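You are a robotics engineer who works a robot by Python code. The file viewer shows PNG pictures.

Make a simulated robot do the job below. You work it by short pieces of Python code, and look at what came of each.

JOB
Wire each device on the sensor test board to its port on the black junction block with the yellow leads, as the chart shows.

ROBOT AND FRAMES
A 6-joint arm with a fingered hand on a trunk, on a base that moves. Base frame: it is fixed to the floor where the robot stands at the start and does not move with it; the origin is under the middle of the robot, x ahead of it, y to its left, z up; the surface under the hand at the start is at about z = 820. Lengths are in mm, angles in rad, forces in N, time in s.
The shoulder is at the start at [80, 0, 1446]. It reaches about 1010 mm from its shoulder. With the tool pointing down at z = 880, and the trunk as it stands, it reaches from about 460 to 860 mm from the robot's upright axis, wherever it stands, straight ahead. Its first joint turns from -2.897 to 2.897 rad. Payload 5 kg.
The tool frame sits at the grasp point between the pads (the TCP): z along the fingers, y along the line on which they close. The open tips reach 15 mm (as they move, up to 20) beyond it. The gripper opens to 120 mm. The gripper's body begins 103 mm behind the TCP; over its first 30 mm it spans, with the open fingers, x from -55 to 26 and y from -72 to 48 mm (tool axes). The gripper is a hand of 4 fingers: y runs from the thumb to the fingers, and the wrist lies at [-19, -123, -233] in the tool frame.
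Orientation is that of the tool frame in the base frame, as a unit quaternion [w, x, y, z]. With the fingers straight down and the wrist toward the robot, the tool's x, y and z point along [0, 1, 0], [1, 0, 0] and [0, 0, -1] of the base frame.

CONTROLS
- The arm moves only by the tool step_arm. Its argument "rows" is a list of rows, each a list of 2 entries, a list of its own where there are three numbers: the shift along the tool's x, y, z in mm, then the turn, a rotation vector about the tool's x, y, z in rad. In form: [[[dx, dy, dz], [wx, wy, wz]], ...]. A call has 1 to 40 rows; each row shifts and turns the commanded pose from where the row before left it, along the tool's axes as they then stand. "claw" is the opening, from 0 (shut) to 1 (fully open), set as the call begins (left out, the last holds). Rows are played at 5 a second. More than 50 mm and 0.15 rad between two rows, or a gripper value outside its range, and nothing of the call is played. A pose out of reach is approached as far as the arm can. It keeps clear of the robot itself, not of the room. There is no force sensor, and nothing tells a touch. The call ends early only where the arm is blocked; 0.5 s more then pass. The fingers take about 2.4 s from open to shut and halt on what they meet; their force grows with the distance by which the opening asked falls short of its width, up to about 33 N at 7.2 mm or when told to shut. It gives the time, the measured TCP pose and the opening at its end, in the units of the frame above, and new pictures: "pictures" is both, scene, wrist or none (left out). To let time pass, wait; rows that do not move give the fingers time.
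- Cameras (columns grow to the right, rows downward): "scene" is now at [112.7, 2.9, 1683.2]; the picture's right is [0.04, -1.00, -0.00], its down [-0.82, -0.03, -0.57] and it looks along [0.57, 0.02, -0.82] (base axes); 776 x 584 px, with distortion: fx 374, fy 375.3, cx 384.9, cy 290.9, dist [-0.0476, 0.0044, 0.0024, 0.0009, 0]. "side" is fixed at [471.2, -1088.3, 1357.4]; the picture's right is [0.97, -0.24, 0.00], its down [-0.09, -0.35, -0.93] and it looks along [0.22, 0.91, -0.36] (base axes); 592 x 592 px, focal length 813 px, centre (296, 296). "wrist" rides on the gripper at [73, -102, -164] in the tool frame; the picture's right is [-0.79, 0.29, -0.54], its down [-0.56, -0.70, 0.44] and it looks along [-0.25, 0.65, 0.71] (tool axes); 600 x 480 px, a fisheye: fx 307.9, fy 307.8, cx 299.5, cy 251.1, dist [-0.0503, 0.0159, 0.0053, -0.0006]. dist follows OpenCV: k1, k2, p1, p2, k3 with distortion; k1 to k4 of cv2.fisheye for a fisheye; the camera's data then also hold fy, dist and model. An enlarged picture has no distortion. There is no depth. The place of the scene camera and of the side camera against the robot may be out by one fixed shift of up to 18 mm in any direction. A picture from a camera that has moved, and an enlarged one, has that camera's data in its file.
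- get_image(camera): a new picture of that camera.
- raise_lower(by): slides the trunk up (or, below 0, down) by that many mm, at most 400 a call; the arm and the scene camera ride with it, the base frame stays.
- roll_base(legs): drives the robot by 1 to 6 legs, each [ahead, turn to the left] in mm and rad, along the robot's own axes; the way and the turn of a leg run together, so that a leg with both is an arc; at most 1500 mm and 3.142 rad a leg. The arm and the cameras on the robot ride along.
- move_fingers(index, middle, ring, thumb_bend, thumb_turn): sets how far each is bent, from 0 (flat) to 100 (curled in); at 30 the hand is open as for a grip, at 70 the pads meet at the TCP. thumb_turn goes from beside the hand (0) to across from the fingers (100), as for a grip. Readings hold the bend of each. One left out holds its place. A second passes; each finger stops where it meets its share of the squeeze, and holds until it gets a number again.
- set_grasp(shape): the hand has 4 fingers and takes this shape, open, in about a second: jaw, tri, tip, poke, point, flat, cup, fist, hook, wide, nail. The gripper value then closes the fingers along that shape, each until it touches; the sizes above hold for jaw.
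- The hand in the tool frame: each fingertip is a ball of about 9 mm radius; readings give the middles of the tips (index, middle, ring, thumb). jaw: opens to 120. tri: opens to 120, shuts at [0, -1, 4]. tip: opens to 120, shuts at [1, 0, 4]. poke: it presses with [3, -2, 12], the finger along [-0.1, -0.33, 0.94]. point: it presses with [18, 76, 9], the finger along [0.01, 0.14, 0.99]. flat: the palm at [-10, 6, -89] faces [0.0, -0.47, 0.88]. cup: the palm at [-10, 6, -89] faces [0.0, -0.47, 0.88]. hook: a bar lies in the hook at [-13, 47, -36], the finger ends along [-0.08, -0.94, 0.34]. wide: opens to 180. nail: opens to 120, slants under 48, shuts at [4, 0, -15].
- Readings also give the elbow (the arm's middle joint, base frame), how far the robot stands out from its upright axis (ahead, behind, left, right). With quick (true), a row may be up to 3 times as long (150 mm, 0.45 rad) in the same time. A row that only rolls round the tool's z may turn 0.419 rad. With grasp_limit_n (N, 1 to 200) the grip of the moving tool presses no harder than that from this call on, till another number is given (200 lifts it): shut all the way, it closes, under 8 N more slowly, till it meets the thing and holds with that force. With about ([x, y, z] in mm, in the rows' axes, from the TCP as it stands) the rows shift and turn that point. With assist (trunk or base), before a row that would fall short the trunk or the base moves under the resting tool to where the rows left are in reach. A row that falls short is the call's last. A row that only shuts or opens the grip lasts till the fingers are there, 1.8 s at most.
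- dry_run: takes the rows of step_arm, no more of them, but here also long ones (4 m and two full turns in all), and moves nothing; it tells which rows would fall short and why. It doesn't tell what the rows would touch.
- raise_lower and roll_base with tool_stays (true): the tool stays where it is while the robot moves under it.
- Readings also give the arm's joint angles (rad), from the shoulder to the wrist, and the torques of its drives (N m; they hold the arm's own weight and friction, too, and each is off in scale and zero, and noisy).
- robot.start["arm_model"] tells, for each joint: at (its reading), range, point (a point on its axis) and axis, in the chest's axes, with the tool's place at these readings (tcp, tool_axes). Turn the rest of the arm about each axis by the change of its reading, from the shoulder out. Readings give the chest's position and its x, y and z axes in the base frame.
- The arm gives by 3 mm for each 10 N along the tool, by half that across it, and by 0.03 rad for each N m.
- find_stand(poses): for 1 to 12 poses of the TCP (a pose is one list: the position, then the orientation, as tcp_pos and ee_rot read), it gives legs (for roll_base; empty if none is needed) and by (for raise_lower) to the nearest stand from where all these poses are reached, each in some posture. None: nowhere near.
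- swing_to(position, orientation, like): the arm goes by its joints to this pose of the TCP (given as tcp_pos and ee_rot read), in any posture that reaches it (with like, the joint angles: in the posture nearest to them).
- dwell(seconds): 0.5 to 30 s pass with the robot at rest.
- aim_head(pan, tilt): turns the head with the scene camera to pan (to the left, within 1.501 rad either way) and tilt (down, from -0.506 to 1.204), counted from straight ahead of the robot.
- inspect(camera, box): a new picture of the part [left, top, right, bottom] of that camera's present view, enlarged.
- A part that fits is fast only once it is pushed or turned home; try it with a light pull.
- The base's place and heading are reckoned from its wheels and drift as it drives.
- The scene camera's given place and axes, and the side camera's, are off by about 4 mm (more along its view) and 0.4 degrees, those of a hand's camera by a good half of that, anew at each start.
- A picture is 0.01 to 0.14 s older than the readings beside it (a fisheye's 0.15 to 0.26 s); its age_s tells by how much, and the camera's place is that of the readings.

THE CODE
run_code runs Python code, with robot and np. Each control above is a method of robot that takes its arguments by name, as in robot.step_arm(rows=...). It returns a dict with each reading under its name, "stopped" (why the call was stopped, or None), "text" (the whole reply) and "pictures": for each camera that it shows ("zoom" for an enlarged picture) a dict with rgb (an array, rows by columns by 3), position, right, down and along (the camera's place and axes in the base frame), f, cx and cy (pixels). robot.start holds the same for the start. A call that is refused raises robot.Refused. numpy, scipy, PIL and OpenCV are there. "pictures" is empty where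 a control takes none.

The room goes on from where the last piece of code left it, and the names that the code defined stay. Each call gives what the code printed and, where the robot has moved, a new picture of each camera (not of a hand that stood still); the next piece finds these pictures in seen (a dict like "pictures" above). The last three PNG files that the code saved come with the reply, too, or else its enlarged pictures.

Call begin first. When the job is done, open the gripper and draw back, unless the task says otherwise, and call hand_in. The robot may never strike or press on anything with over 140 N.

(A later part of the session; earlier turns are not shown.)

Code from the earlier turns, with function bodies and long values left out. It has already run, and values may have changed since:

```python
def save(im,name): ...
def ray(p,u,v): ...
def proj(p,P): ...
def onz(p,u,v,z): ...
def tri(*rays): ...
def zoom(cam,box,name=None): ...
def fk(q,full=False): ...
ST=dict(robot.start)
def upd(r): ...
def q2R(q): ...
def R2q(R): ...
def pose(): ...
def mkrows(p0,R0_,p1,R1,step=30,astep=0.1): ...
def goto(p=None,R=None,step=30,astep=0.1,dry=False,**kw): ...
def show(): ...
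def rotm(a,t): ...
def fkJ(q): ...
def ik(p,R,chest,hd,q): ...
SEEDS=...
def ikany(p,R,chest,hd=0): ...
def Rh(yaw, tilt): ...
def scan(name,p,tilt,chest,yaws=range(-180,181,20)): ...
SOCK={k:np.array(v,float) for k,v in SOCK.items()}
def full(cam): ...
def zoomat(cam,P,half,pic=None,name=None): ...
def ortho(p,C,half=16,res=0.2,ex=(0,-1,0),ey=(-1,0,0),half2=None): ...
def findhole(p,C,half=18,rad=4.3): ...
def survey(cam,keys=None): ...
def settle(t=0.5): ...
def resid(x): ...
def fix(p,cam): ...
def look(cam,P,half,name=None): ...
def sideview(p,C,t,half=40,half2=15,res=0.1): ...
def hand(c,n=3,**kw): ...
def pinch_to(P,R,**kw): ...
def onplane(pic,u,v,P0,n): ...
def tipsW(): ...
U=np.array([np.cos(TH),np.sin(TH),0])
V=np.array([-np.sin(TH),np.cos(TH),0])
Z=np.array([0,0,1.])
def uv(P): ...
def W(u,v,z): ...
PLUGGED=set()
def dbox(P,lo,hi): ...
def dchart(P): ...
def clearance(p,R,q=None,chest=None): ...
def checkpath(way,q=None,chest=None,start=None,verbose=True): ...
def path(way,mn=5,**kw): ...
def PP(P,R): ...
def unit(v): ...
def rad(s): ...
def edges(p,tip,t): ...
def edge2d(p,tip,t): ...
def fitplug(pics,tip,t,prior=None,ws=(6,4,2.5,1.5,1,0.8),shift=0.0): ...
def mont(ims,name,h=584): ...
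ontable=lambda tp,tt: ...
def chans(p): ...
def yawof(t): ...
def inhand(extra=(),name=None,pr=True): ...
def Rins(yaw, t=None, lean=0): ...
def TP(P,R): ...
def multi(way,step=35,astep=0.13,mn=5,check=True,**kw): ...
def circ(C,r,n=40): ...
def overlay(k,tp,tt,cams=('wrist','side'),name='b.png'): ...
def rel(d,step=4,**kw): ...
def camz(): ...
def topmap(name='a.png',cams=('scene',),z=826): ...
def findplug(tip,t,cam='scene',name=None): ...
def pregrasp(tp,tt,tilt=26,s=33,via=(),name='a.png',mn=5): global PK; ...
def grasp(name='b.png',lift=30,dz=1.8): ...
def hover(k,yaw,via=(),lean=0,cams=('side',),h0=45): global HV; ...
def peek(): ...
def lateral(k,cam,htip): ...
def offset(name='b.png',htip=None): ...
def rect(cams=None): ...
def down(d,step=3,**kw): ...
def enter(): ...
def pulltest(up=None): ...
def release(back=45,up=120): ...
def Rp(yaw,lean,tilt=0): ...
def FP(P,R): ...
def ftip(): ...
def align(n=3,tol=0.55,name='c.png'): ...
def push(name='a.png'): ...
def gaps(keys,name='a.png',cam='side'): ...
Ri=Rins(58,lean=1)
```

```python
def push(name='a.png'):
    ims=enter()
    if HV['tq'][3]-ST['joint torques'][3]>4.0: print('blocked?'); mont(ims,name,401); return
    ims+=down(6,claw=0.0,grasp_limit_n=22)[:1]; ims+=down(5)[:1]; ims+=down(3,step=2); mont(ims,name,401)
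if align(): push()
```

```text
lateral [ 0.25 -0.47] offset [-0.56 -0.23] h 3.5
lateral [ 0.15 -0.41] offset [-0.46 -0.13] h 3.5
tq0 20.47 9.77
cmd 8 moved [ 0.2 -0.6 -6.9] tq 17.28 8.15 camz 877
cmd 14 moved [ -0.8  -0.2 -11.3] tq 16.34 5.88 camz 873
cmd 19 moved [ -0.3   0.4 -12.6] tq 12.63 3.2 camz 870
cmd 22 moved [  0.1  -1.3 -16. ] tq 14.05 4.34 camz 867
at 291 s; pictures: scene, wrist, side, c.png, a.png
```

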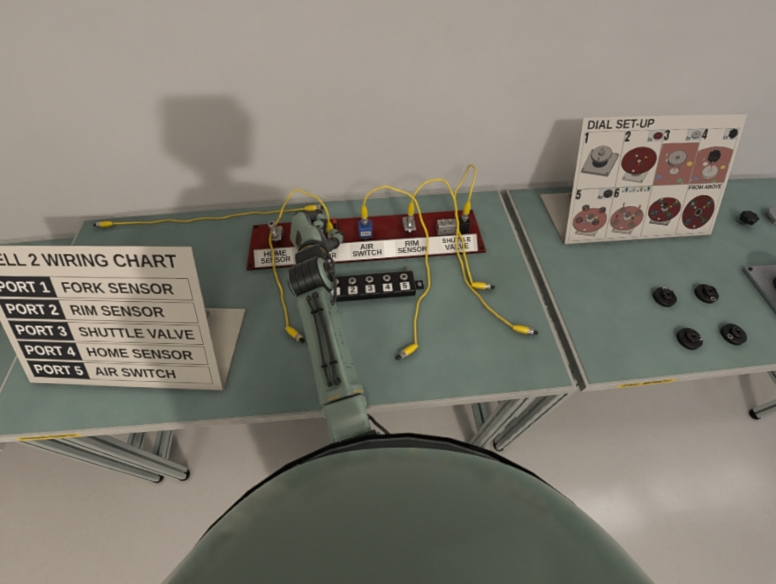

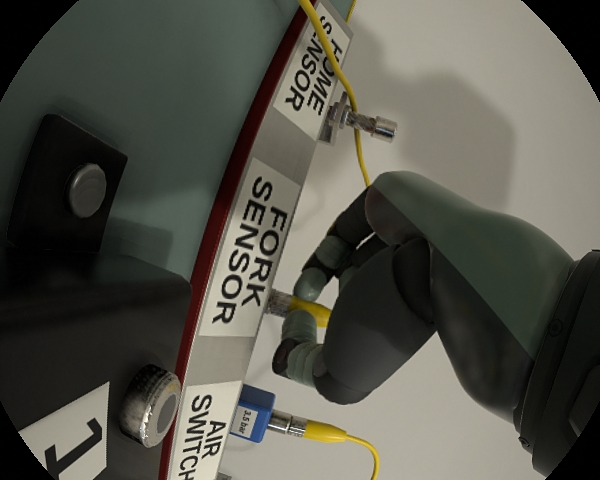

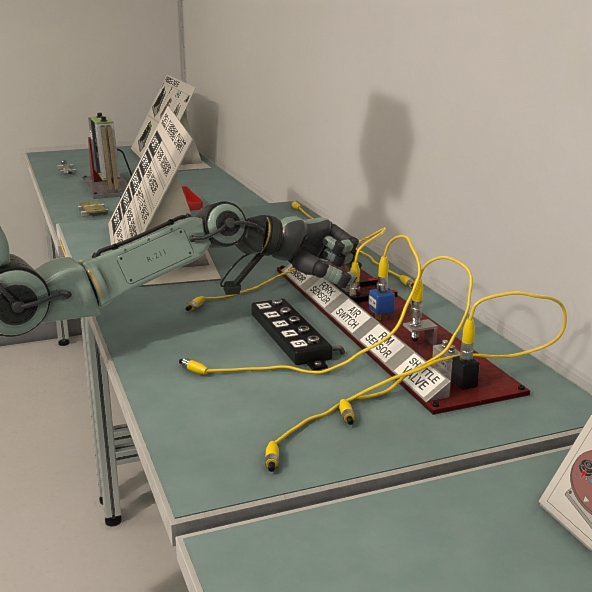

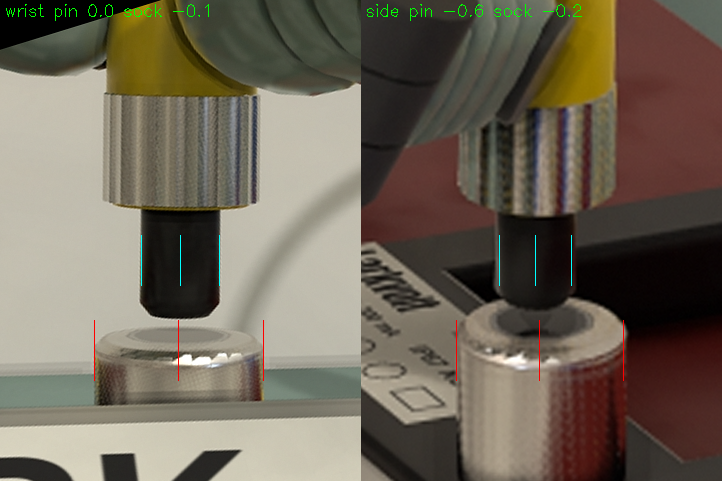

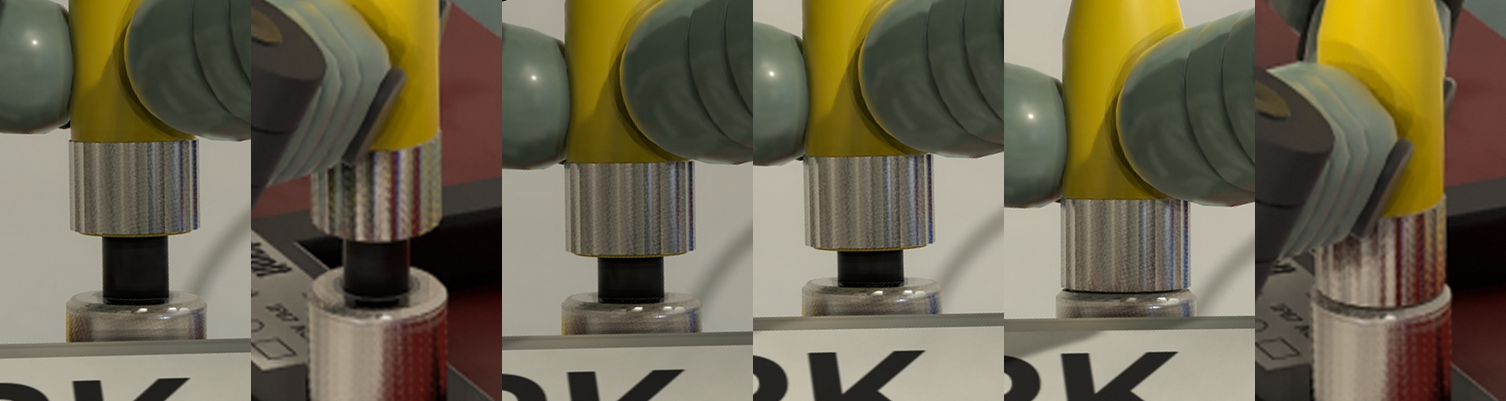

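```python
def finish(name='a.png',back=45,up=120):
    ims=down(2,step=2)[:1]; ims+=pulltest(); ims+=down(8)[:1]; mont(ims,name,401)
    rel([0,0,7.5],step=4); release(back,up)
finish(up=70)
gaps(['fork','air','rim','shut'],'b.png')
Ra=Rh(68,-65); Pa=SOCK['air']+[0,0,21.5]+1.5*Ra[:,1]; PLUGGED.discard('air')
multi([PP(Pa-60*Ra[:,2]+[0,0,10],Ra),PP(Pa-25*Ra[:,2],Ra)],claw=0.26); settle()
```

```text
cmd 24 moved [  0.   -1.3 -16.1] tq 12.0 3.06 camz 867
cmd 13 moved [  0.6  -1.8 -13.7] tq 23.19 11.78 camz 871
cmd 21 moved [  0.6  -1.8 -14.2] tq 15.78 5.8 camz 869
clear [('knuck', 'shome', 49), ('knuck', 'sfork', 56), ('knuck', 'home', 64), ('knuck', 'wedge', 66)] q [-0.47  0.23  0.    1.89 -0.39 -0.93 -0.92]
fork depth 10.7 [55]; air depth 10.2 [43]; rim depth 10.8 [41]; shut depth 10.7 [47]; 
clear [('knuck', 'sfork', 22), ('knuck', 'sair', 41), ('knuck', 'airb', 43), ('palm', 'sfork', 53)] q [-0.11  0.25  0.    1.74  0.28 -0.79 -1.57]
at 302 s; pictures: scene, wrist, side, a.png, b.png
```

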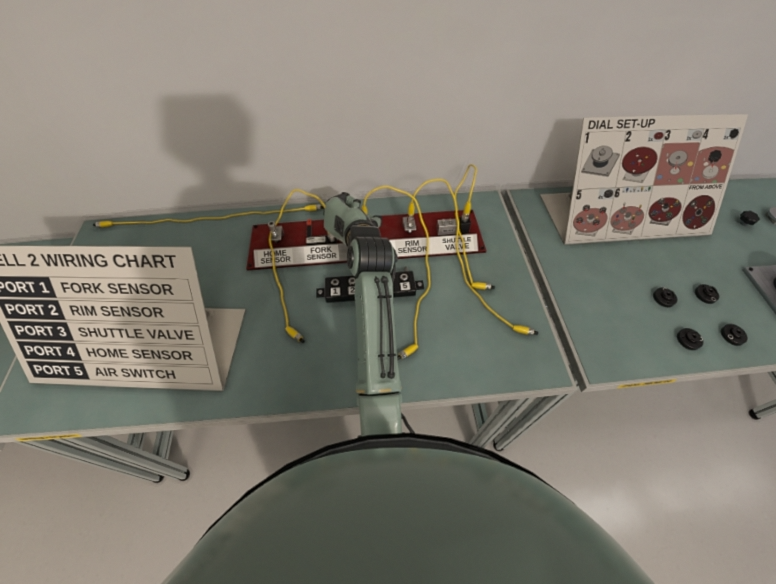

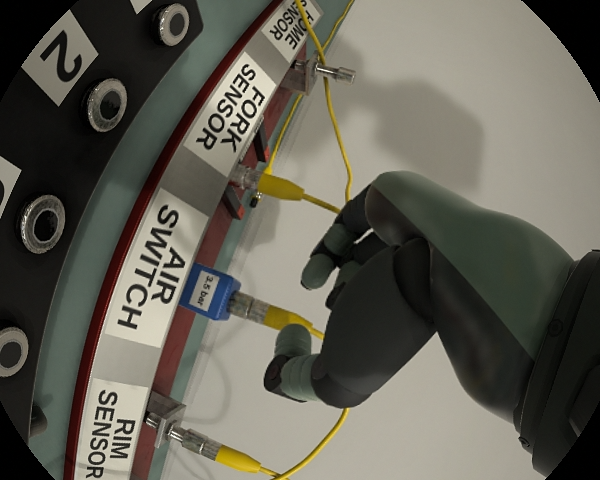

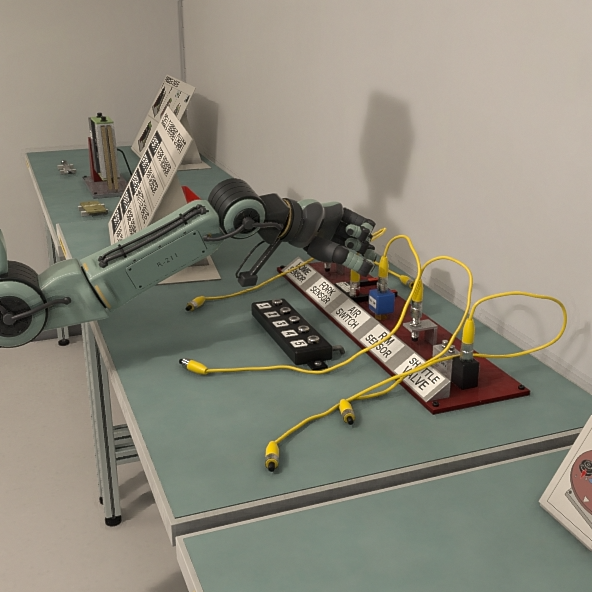

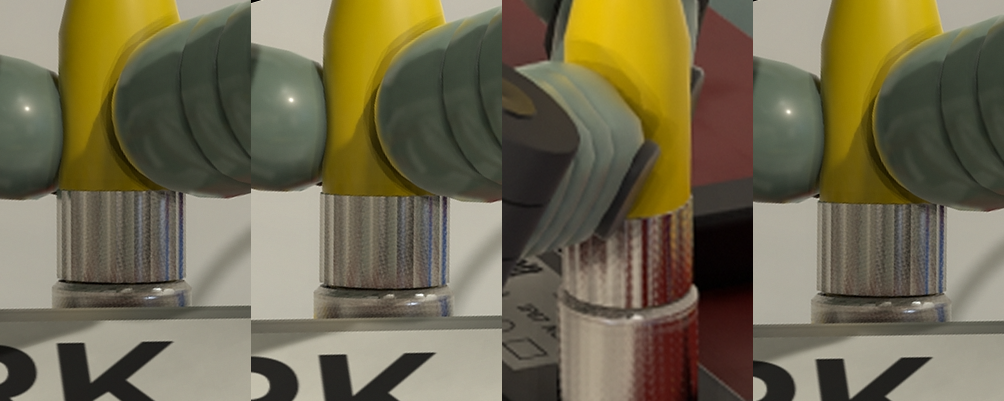

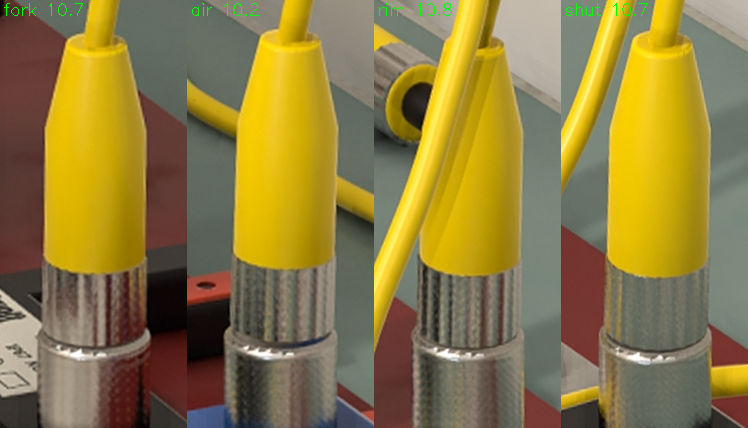

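```python
def repress(k,yaw,tilt=-65,cams=('side',),name='a.png',push=9):
    global HV
    Ra=Rh(yaw,tilt); P=SOCK[k]+[0,0,22]-Ra@np.array([4.5,-2.8,-15.0])
    multi([(P,Ra)],step=6,mn=0); settle(); goto(P,Ra); settle()
    hand(0.0,n=3,grasp_limit_n=8); hand(0.0,n=2,grasp_limit_n=22); print(ST['opening'],ST['fingertips'])
    HV=dict(k=k,cams=cams,p0=pose()[0],cmd=0); print('tq0',ST['joint torques'])
    ims=rect(); ims+=down(push); mont(ims,name,401)
    rel([0,0,push-1+2.5],step=4)
repress('air',68); release(up=80); gaps(['fork','air','rim','shut'],'b.png')
```

```text
clear [('knuck', 'sfork', 16), ('knuck', 'sair', 30), ('knuck', 'airb', 32), ('palm', 'sfork', 34)] q [-0.09  0.29  0.    1.65  0.32 -0.75 -1.61]
6.3 [[5.3, 10.7, -13.2], [-11.0, -1.9, -69.3], [-33.2, -5.3, -78.4], [2.9, -16.5, -17.7]]
tq0 [0.45, 21.01, -0.83, 10.04, 0.44, 1.89, 0.12]
cmd 9 moved [-1.5 -0.1 -1.7] tq 11.53 2.54 camz 908
clear [('knuck', 'sfork', 46), ('knuck', 'sair', 50), ('knuck', 'airb', 84), ('palm', 'sair', 85)] q [-0.16  0.26  0.    2.04  0.15 -1.07 -1.42]
fork depth 10.7 [55]; air depth 10.5 [42]; rim depth 10.8 [41]; shut depth 10.7 [47];
at 316 s; pictures: scene, wrist, side, a.png, b.png
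```

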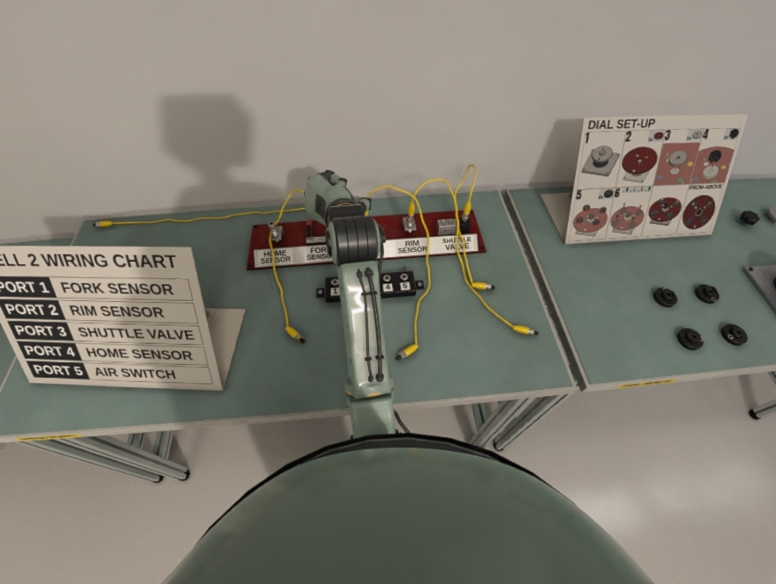

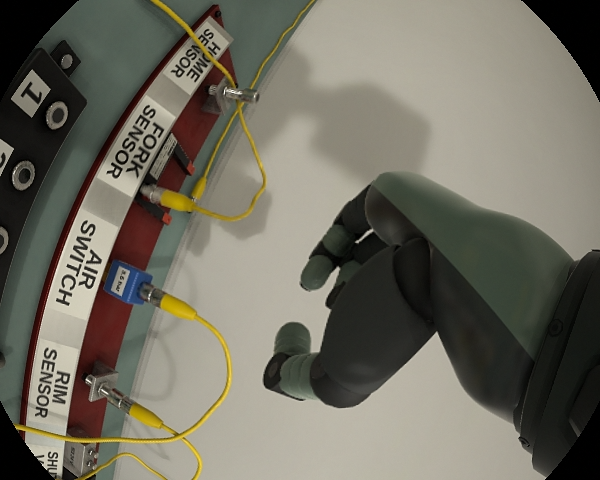

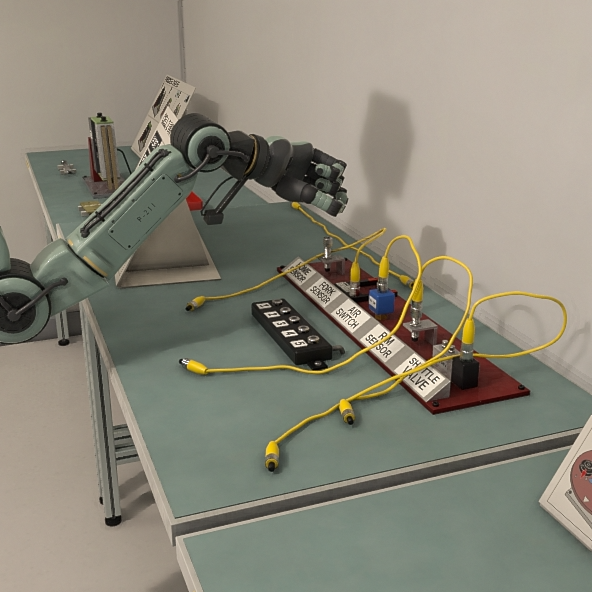

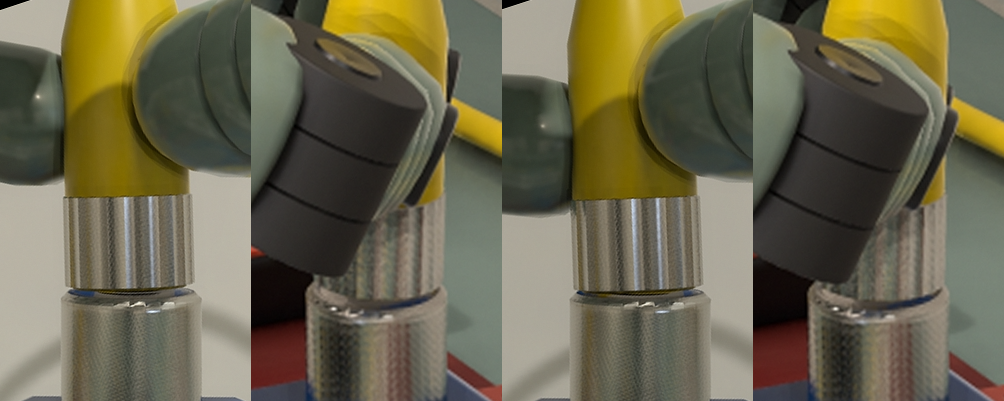

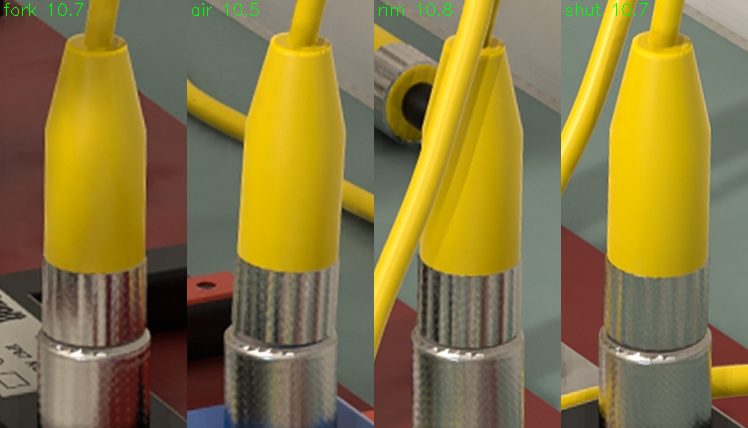

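```python
multi([PP(W(760,-60,1000),Rh(75,-30))]); settle(); topmap('a.png')
```

```text
clear [('fore', 'table', 95), ('knuck', 'sair', 98), ('knuck', 'sfork', 109), ('knuck', 's3', 140)] q [ 0.14  0.4   0.    2.06  0.6  -1.82 -1.28]
at 318 s; pictures: scene, wrist, side, a.png
```

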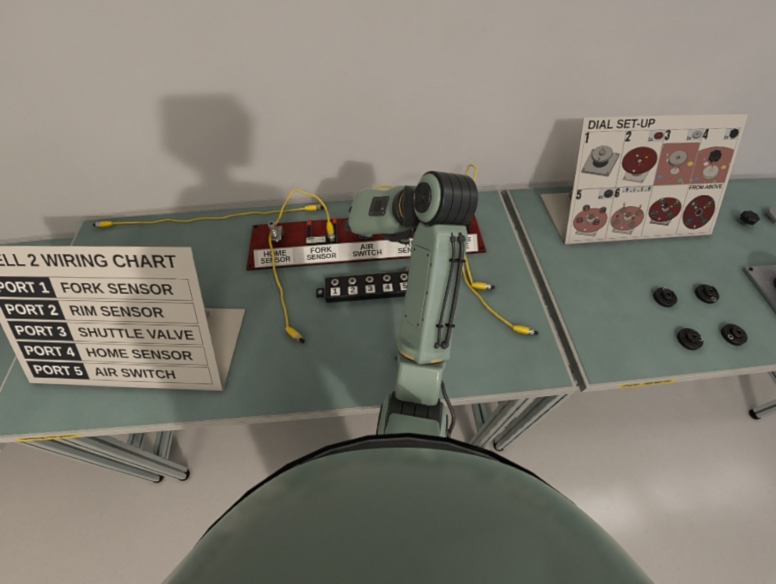

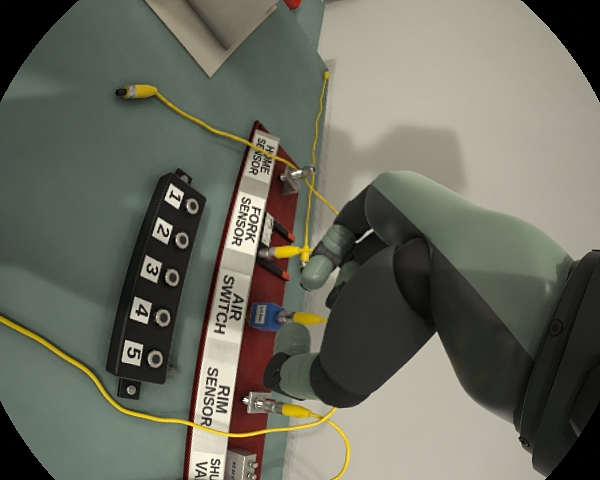

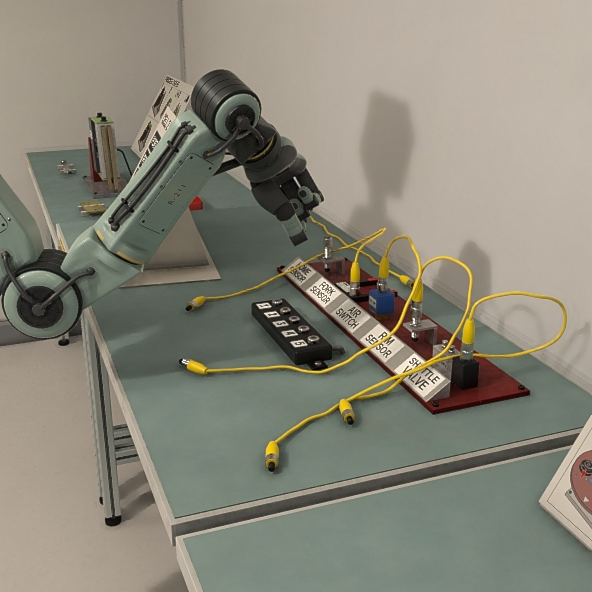

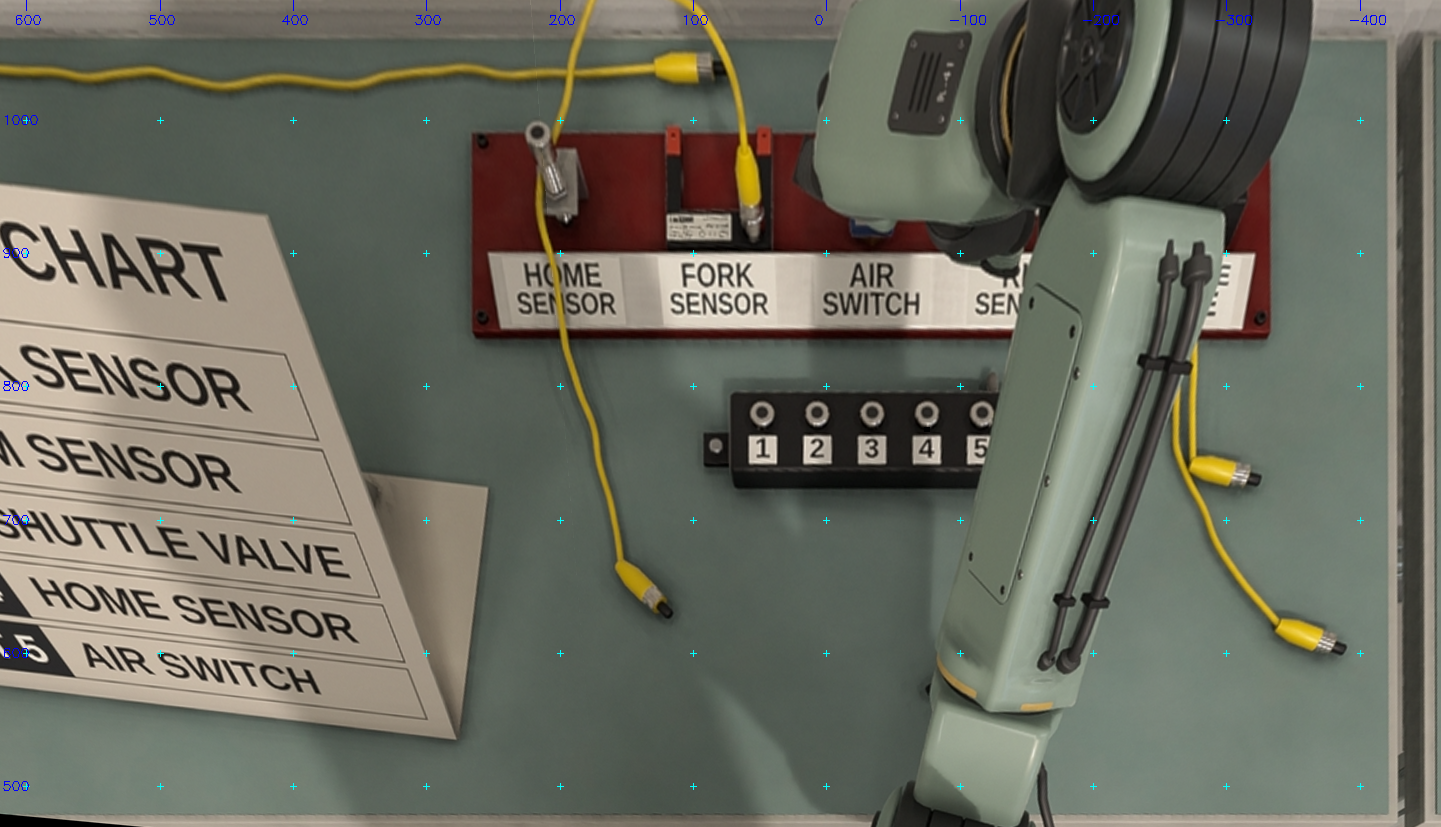

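```python
tpD,ttD,_=findplug(W(628,117,827.8),-0.73*U-0.68*V,name='a.png')
def reach(P,yaw,tilts=(0,28),czs=(1316,1440,1555)):
    for tl in tilts:
        s=f'yaw {yaw:.0f} tilt {tl}:'
        for cz in czs:
            p,R=PP(P,Rh(yaw,tl)); res=[]
            for sd in SEEDS:
                q,pts=ik(p,R,np.array([131,0,cz]),0,sd)
                if q is not None and not any(np.abs(q-r).max()<0.05 for r in res): res.append(q)
            s+=f' | {cz} '+' '.join(str(q[4:].round(1)) for q in res)
        print(s)
reach(tpD-32*ttD,yawof(ttD)); reach(tpD-32*ttD,yawof(ttD)-180,(0,))
print('A'); reach(W(612,-358,828),7+160); print('B'); reach(W(736,-295,828),7+168); print('C'); reach(W(587,-105,828),7+32)
```

```text
plug scene tip uv [627.79 116.88 827.8 ] yaw -217.8 [79]
yaw -218 tilt 0: | 1316  | 1440 [ 0.5 -1.9 -2.1] | 1555 
yaw -218 tilt 28: | 1316  | 1440  | 1555 
yaw -398 tilt 0: | 1316 [-0.7 -1.9  1.1] | 1440 [-0.6 -1.6  1.3] | 1555 [-0.7 -1.3  1.6]
A
yaw 167 tilt 0: | 1316  | 1440 [-0.2 -1.9  2.9] | 1555 
yaw 167 tilt 28: | 1316  | 1440  | 1555 
B
yaw 175 tilt 0: | 1316  | 1440  | 1555 
yaw 175 tilt 28: | 1316  | 1440  | 1555 
C
yaw 39 tilt 0: | 1316 [ 0.6 -1.7 -0.9] | 1440 [ 0.6 -1.4 -1.1] | 1555 [ 0.6 -1.1 -1.3]
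yaw 39 tilt 28: | 1316 [ 0.9 -2.  -0.7] | 1440 [ 0.8 -1.7 -1. ] | 1555 [ 0.8 -1.4 -1.2]
at 318 s; pictures: a.png
```

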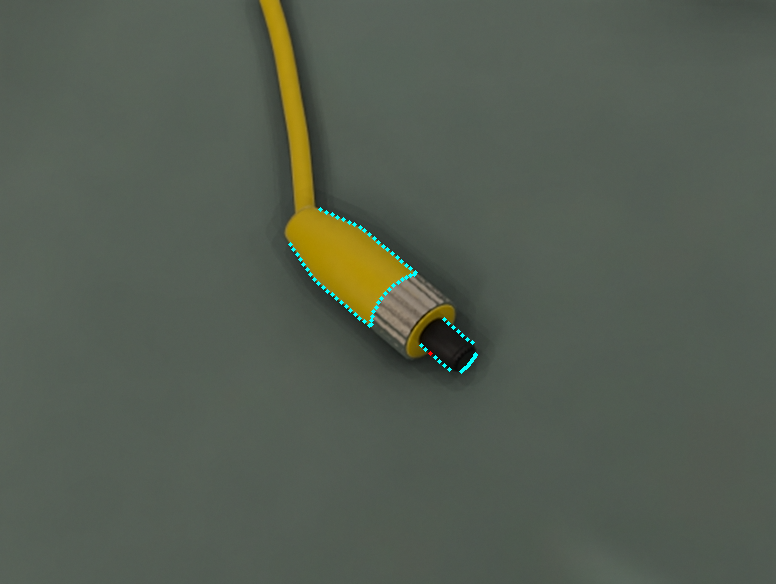

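```python
upd(robot.raise_lower(by=60))
multi([PP(W(680,-150,960),Rh(40,5))]); settle()
tp,tt,_=findplug(W(573,-76,827.8),V-0.6*U,'wrist',name='c.png')
pregrasp(tp,tt,tilt=30); grasp()
```

```text
clear [('knuck', 'block', 107), ('knuck', 's5', 108), ('knuck', 's4', 116), ('knuck', 'table', 132)] q [ 0.4   0.3   0.    1.93  0.64 -1.89 -0.76]
plug wrist tip uv [570.04 -74.37 827.81] yaw 37.2 [73]
IK FAIL toward [591.82 -25.66 902.12] 1.0 [ 0.49  0.18  0.    1.9   0.85 -1.99 -0.6 ]
Traceback (most recent call last):
  File "code69", line 5, in <module>
    pregrasp(tp,tt,tilt=30); grasp()
    ~~~~~~~~^^^^^^^^^^^^^^^
  File "code36", line 5, in pregrasp
    multi(list(via)+[PP(G+[0,0,90],Rg),PP(G+[0,0,16],Rg)],claw=0.22,mn=mn); settle()
    ~~~~~^^^^^^^^^^^^^^^^^^^^^^^^^^^^^^^^^^^^^^^^^^^^^^^^^^^^^^^^^^^^^^^^^
  File "code26", line 5, in multi
    if c<mn: raise RuntimeError('clearance %.1f'%c)
             ^^^^^^^^^^^^^^^^^^^^^^^^^^^^^^^^^^^^^^
RuntimeError: clearance -999.0
at 321 s; pictures: scene, wrist, side, c.png
```

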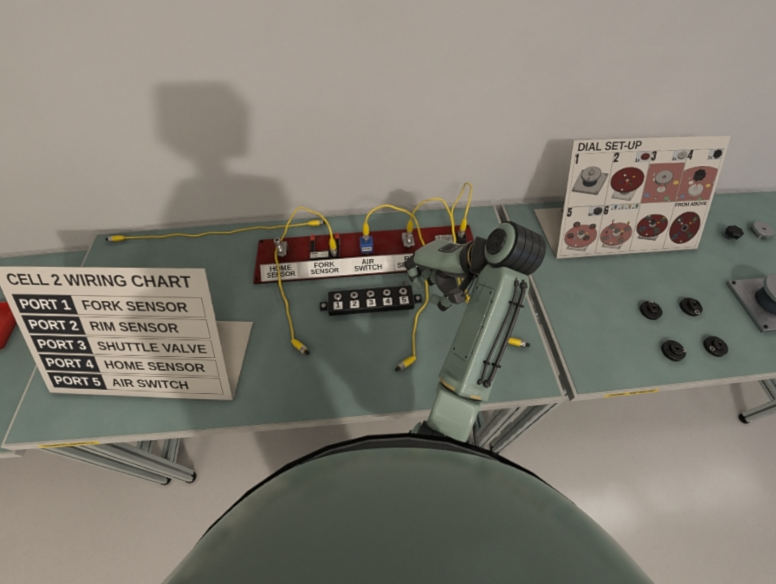

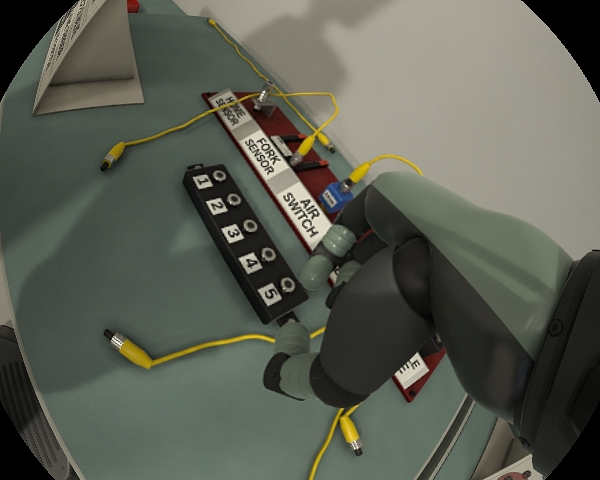

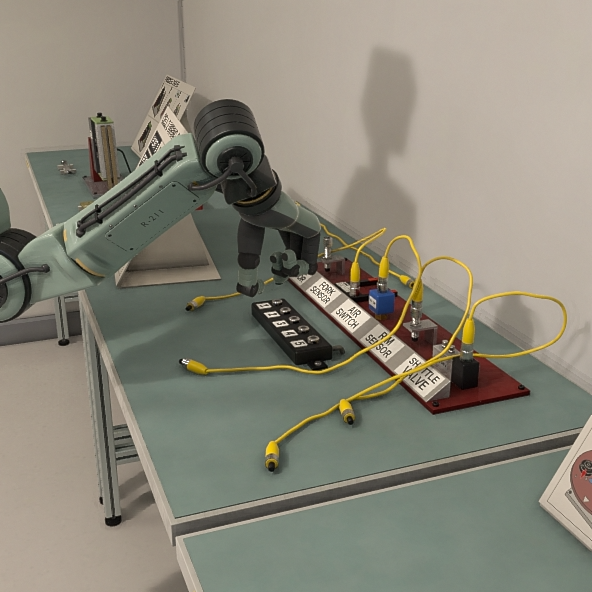

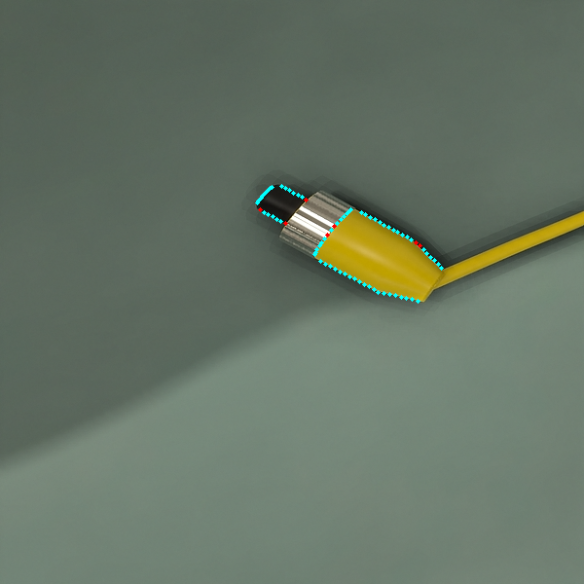

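```python
upd(robot.raise_lower(by=25))
pregrasp(tp,tt,tilt=26); grasp()
```

```text
clear [('knuck', 'table', 12), ('palm', 'table', 48), ('knuck', 'block', 70), ('palm', 'block', 71)] q [ 0.5   0.07  0.    1.71  0.79 -1.8  -0.82]
plug wrist tip uv [570.39 -74.36 827.81] yaw 36.8 [51]
down: tips z 830.3 832.1 [[3.8, 24.3, -15.0], [-10.5, -3.5, -55.8], [-32.3, -7.8, -65.2], [3.5, -23.4, -17.1]] [-0.67, 12.58, -0.91, 7.27, 1.47, 0.43, -0.03]
shut: tips z 829.7 832.3 10.7
inhand tip [34.59 -3.29 -0.23] tilt xz 24.0 xy -1.2 s 33.3 t [-0.61  0.79  0.03] [57] open 10.7
inhand tip [32.11 -6.39  3.26] tilt xz 26.5 xy -7.1 s 32.5 t [-0.69  0.72 -0.01] [54] open 7.9
at 330 s; pictures: scene, wrist, side, a.png, b.png
```

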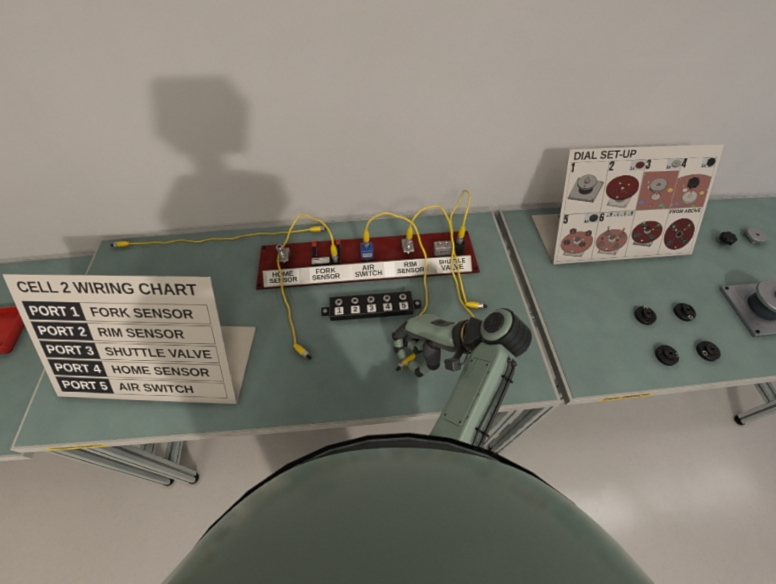

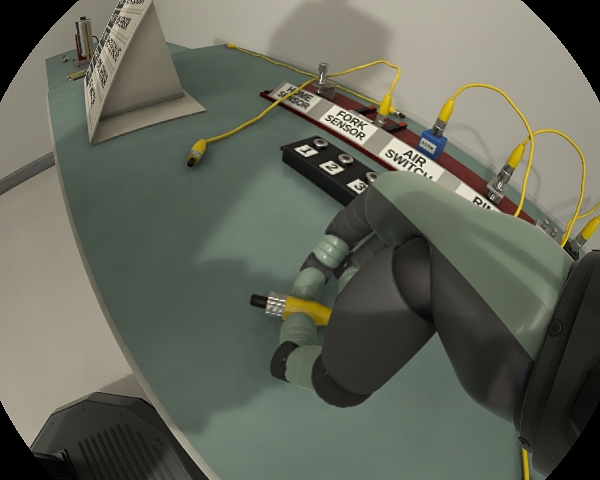

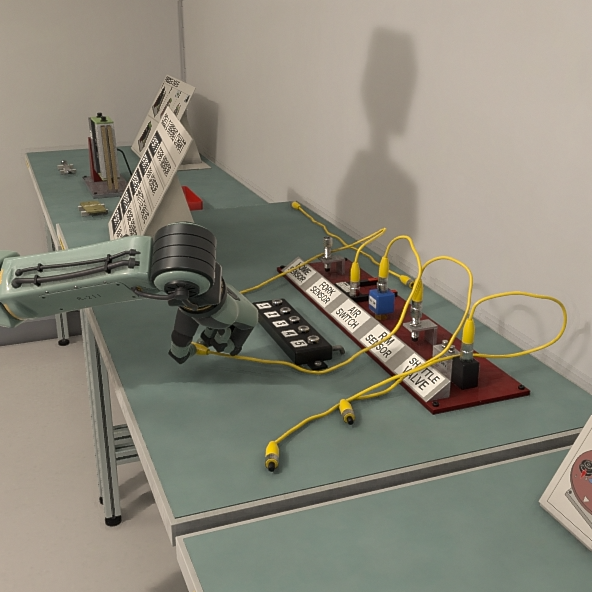

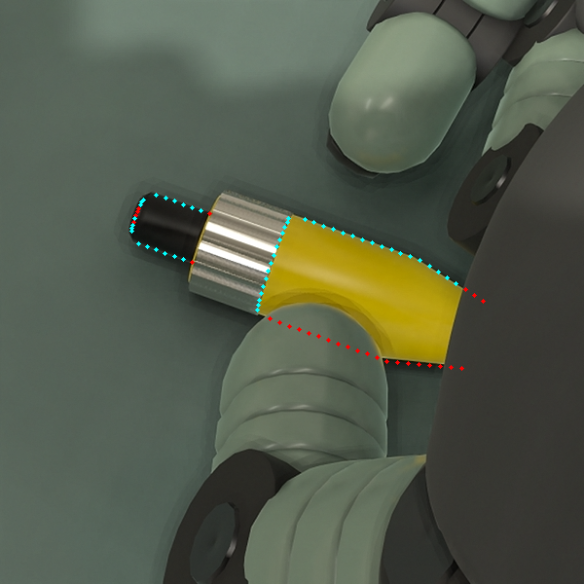

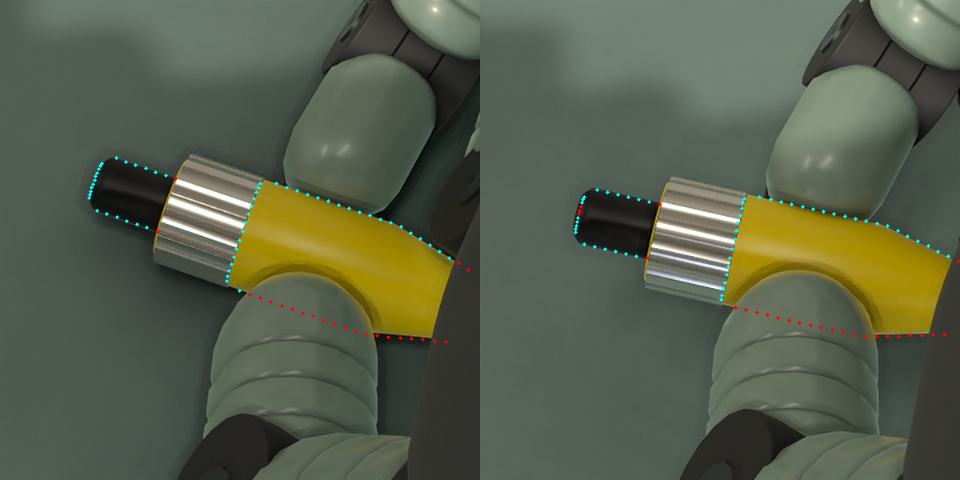

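```python
multi([PP(W(660,-110,1010),Rh(50,-35))]); upd(robot.raise_lower(by=-70))
hover('5',50,lean=0)
o=offset('c.png',htip=3.5)
```

```text
clear [('knuck', 'table', 48), ('knuck', 'block', 71), ('palm', 'table', 82), ('palm', 'block', 94)] q [ 0.17 -0.02  0.    2.36  0.3  -1.52 -1.15]
clear [('knuck', 'block', 39), ('cam', 'table', 43), ('knuck', 's5', 44), ('knuck', 's4', 47)] q [-0.02 -0.11  0.    2.01  0.02 -0.59 -1.22]
inhand tip [31.8  -9.14  2.46] tilt xz 25.8 xy -7.7 s 33.0 t [ 0.01 -0.02 -1.  ] [32, 50] open 4.7
off [-2.37  0.97 12.43]
clear [('knuck', 'block', 29), ('cam', 'table', 34), ('knuck', 's5', 34), ('knuck', 's4', 40)] q [-0.01 -0.11  0.    1.98  0.04 -0.57 -1.22]
inhand tip [30.99 -8.92  2.7 ] tilt xz 25.8 xy -6.1 s 32.3 t [ 0.02  0.02 -1.  ] [35, 39] open 4.6
off [ 0.6  -0.73  4.65] cam [570.21 -54.28 876.96] [0.11, 10.49, -0.72, 9.05, 0.3, 1.71, 0.18]
lateral [2.7 2.9] offset [ 2.13 -3.04] h 3.5
at 337 s; pictures: scene, wrist, side, a.png, b.png, c.png
```

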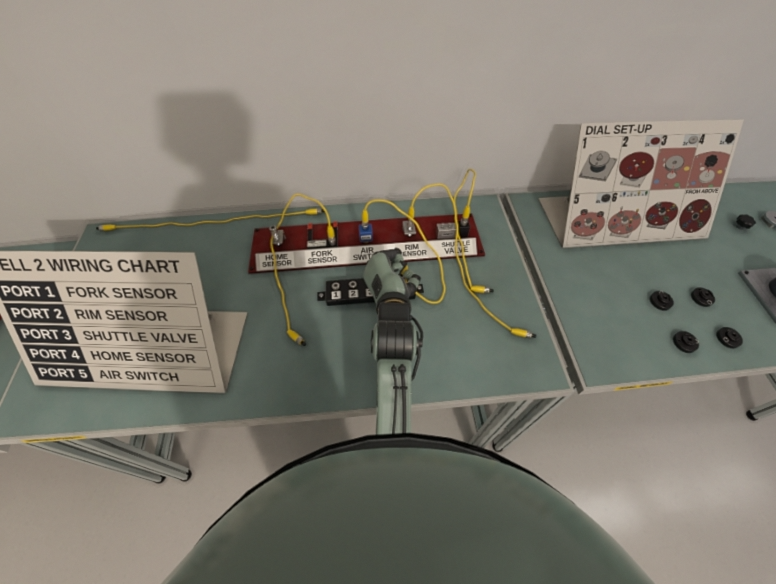

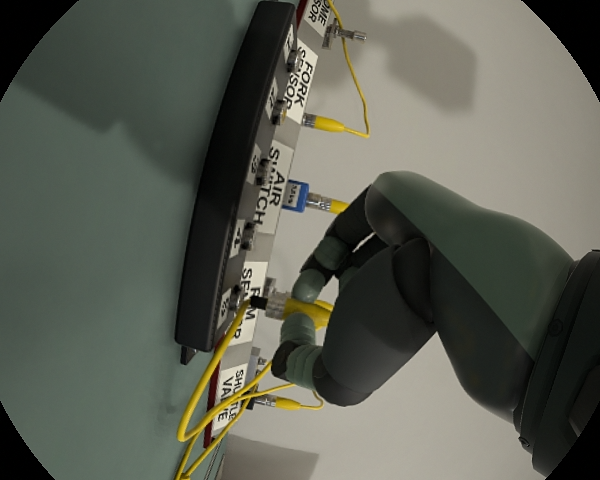

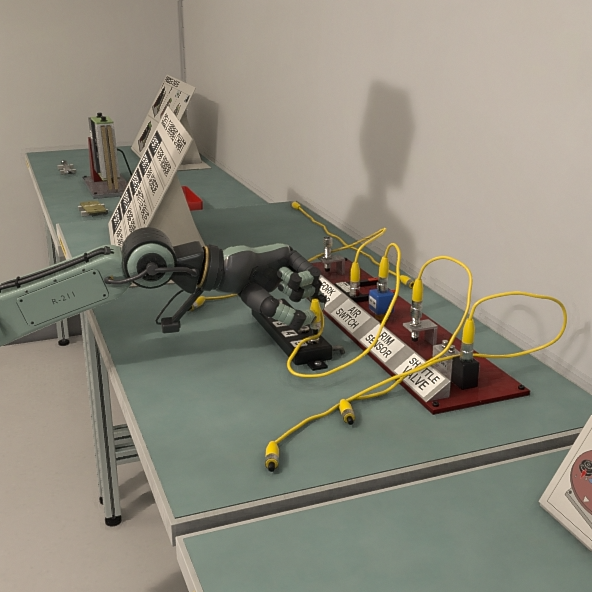

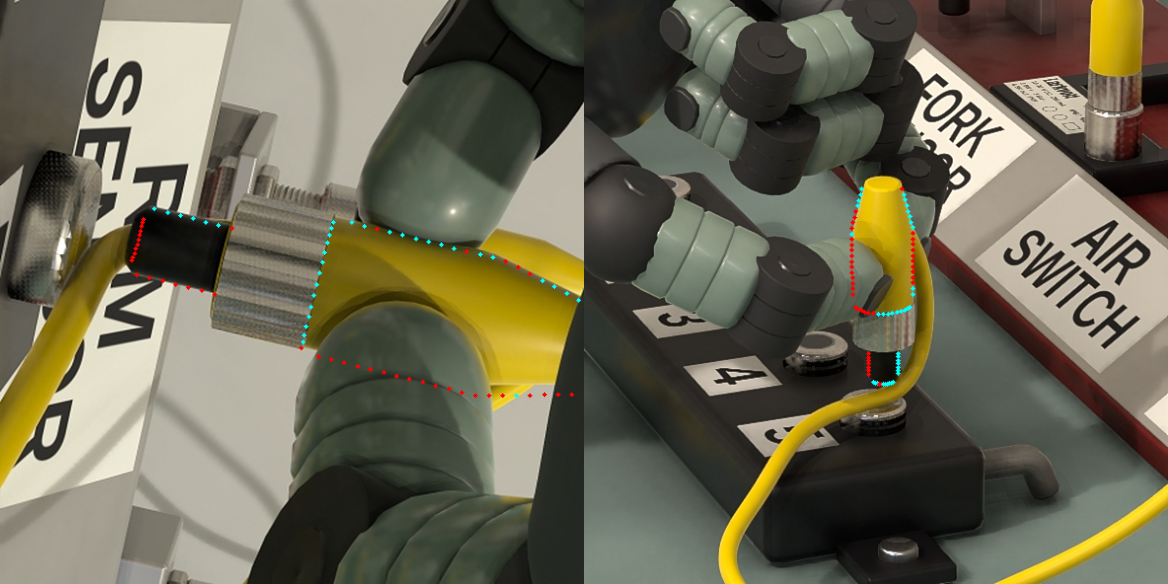

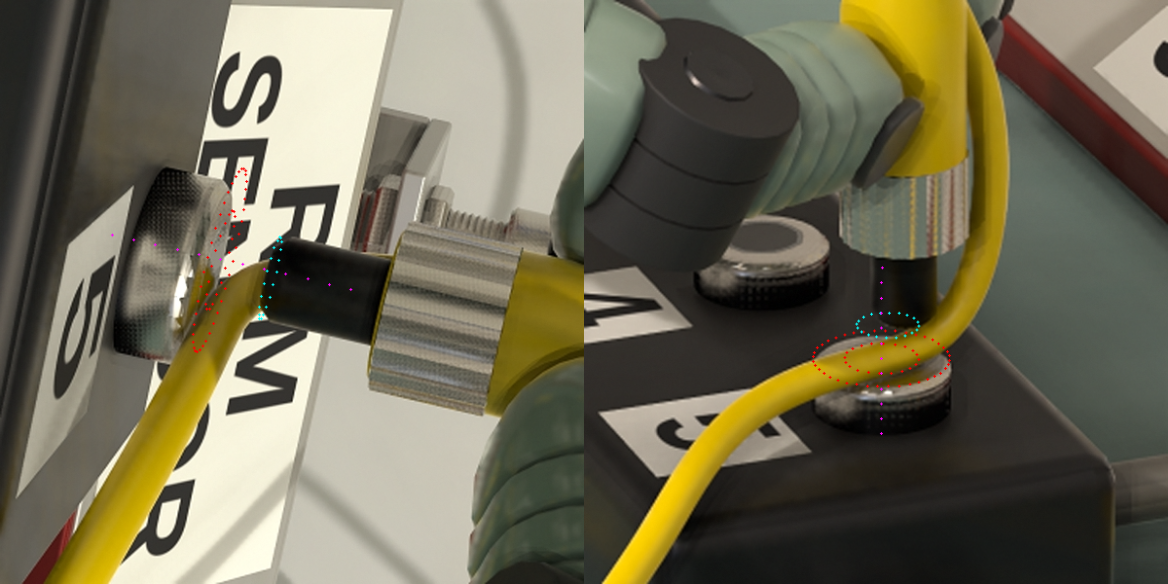

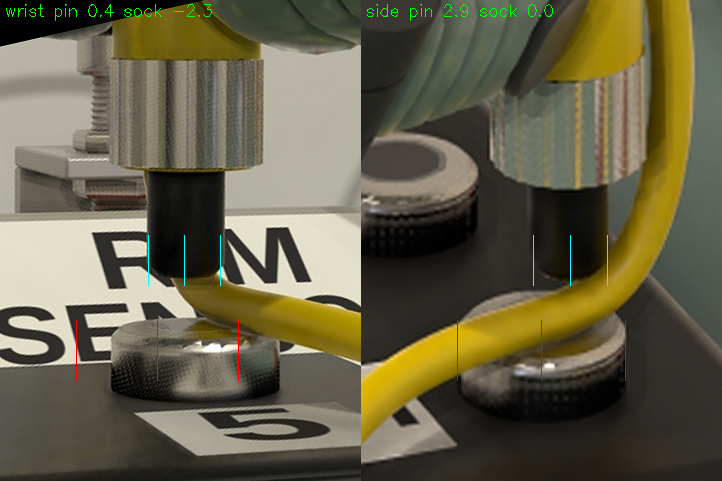

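```python
Ri=Rins(50); S5=SOCK['5']
multi([TP(S5+60*Z,Ri),TP(S5+45*U-85*V+55*Z,Ri),TP(S5+45*U-85*V+12*Z,Ri),TP(S5+6*Z,Ri)],step=25); settle()
peek(); o=offset('c.png',htip=5.5)
```

```text
clear [('knuck', 'block', 32), ('knuck', 's5', 36), ('cam', 'table', 39), ('knuck', 's4', 40)] q [-0.02 -0.1   0.    1.99  0.01 -0.6  -1.22]
inhand tip [32.18 -9.01  2.61] tilt xz 26.0 xy -7.8 s 33.4 t [-0.01 -0.03 -1.  ] [30, 57] open 4.8
off [1.4  0.23 5.35] cam [571.83 -53.76 881.07] [0.02, 11.99, -0.82, 9.66, 0.45, 1.98, 0.19]
lateral [0.8  2.55] offset [ 2.27 -1.2 ] h 5.5
at 341 s; pictures: scene, wrist, side, a.png, b.png, c.png
```

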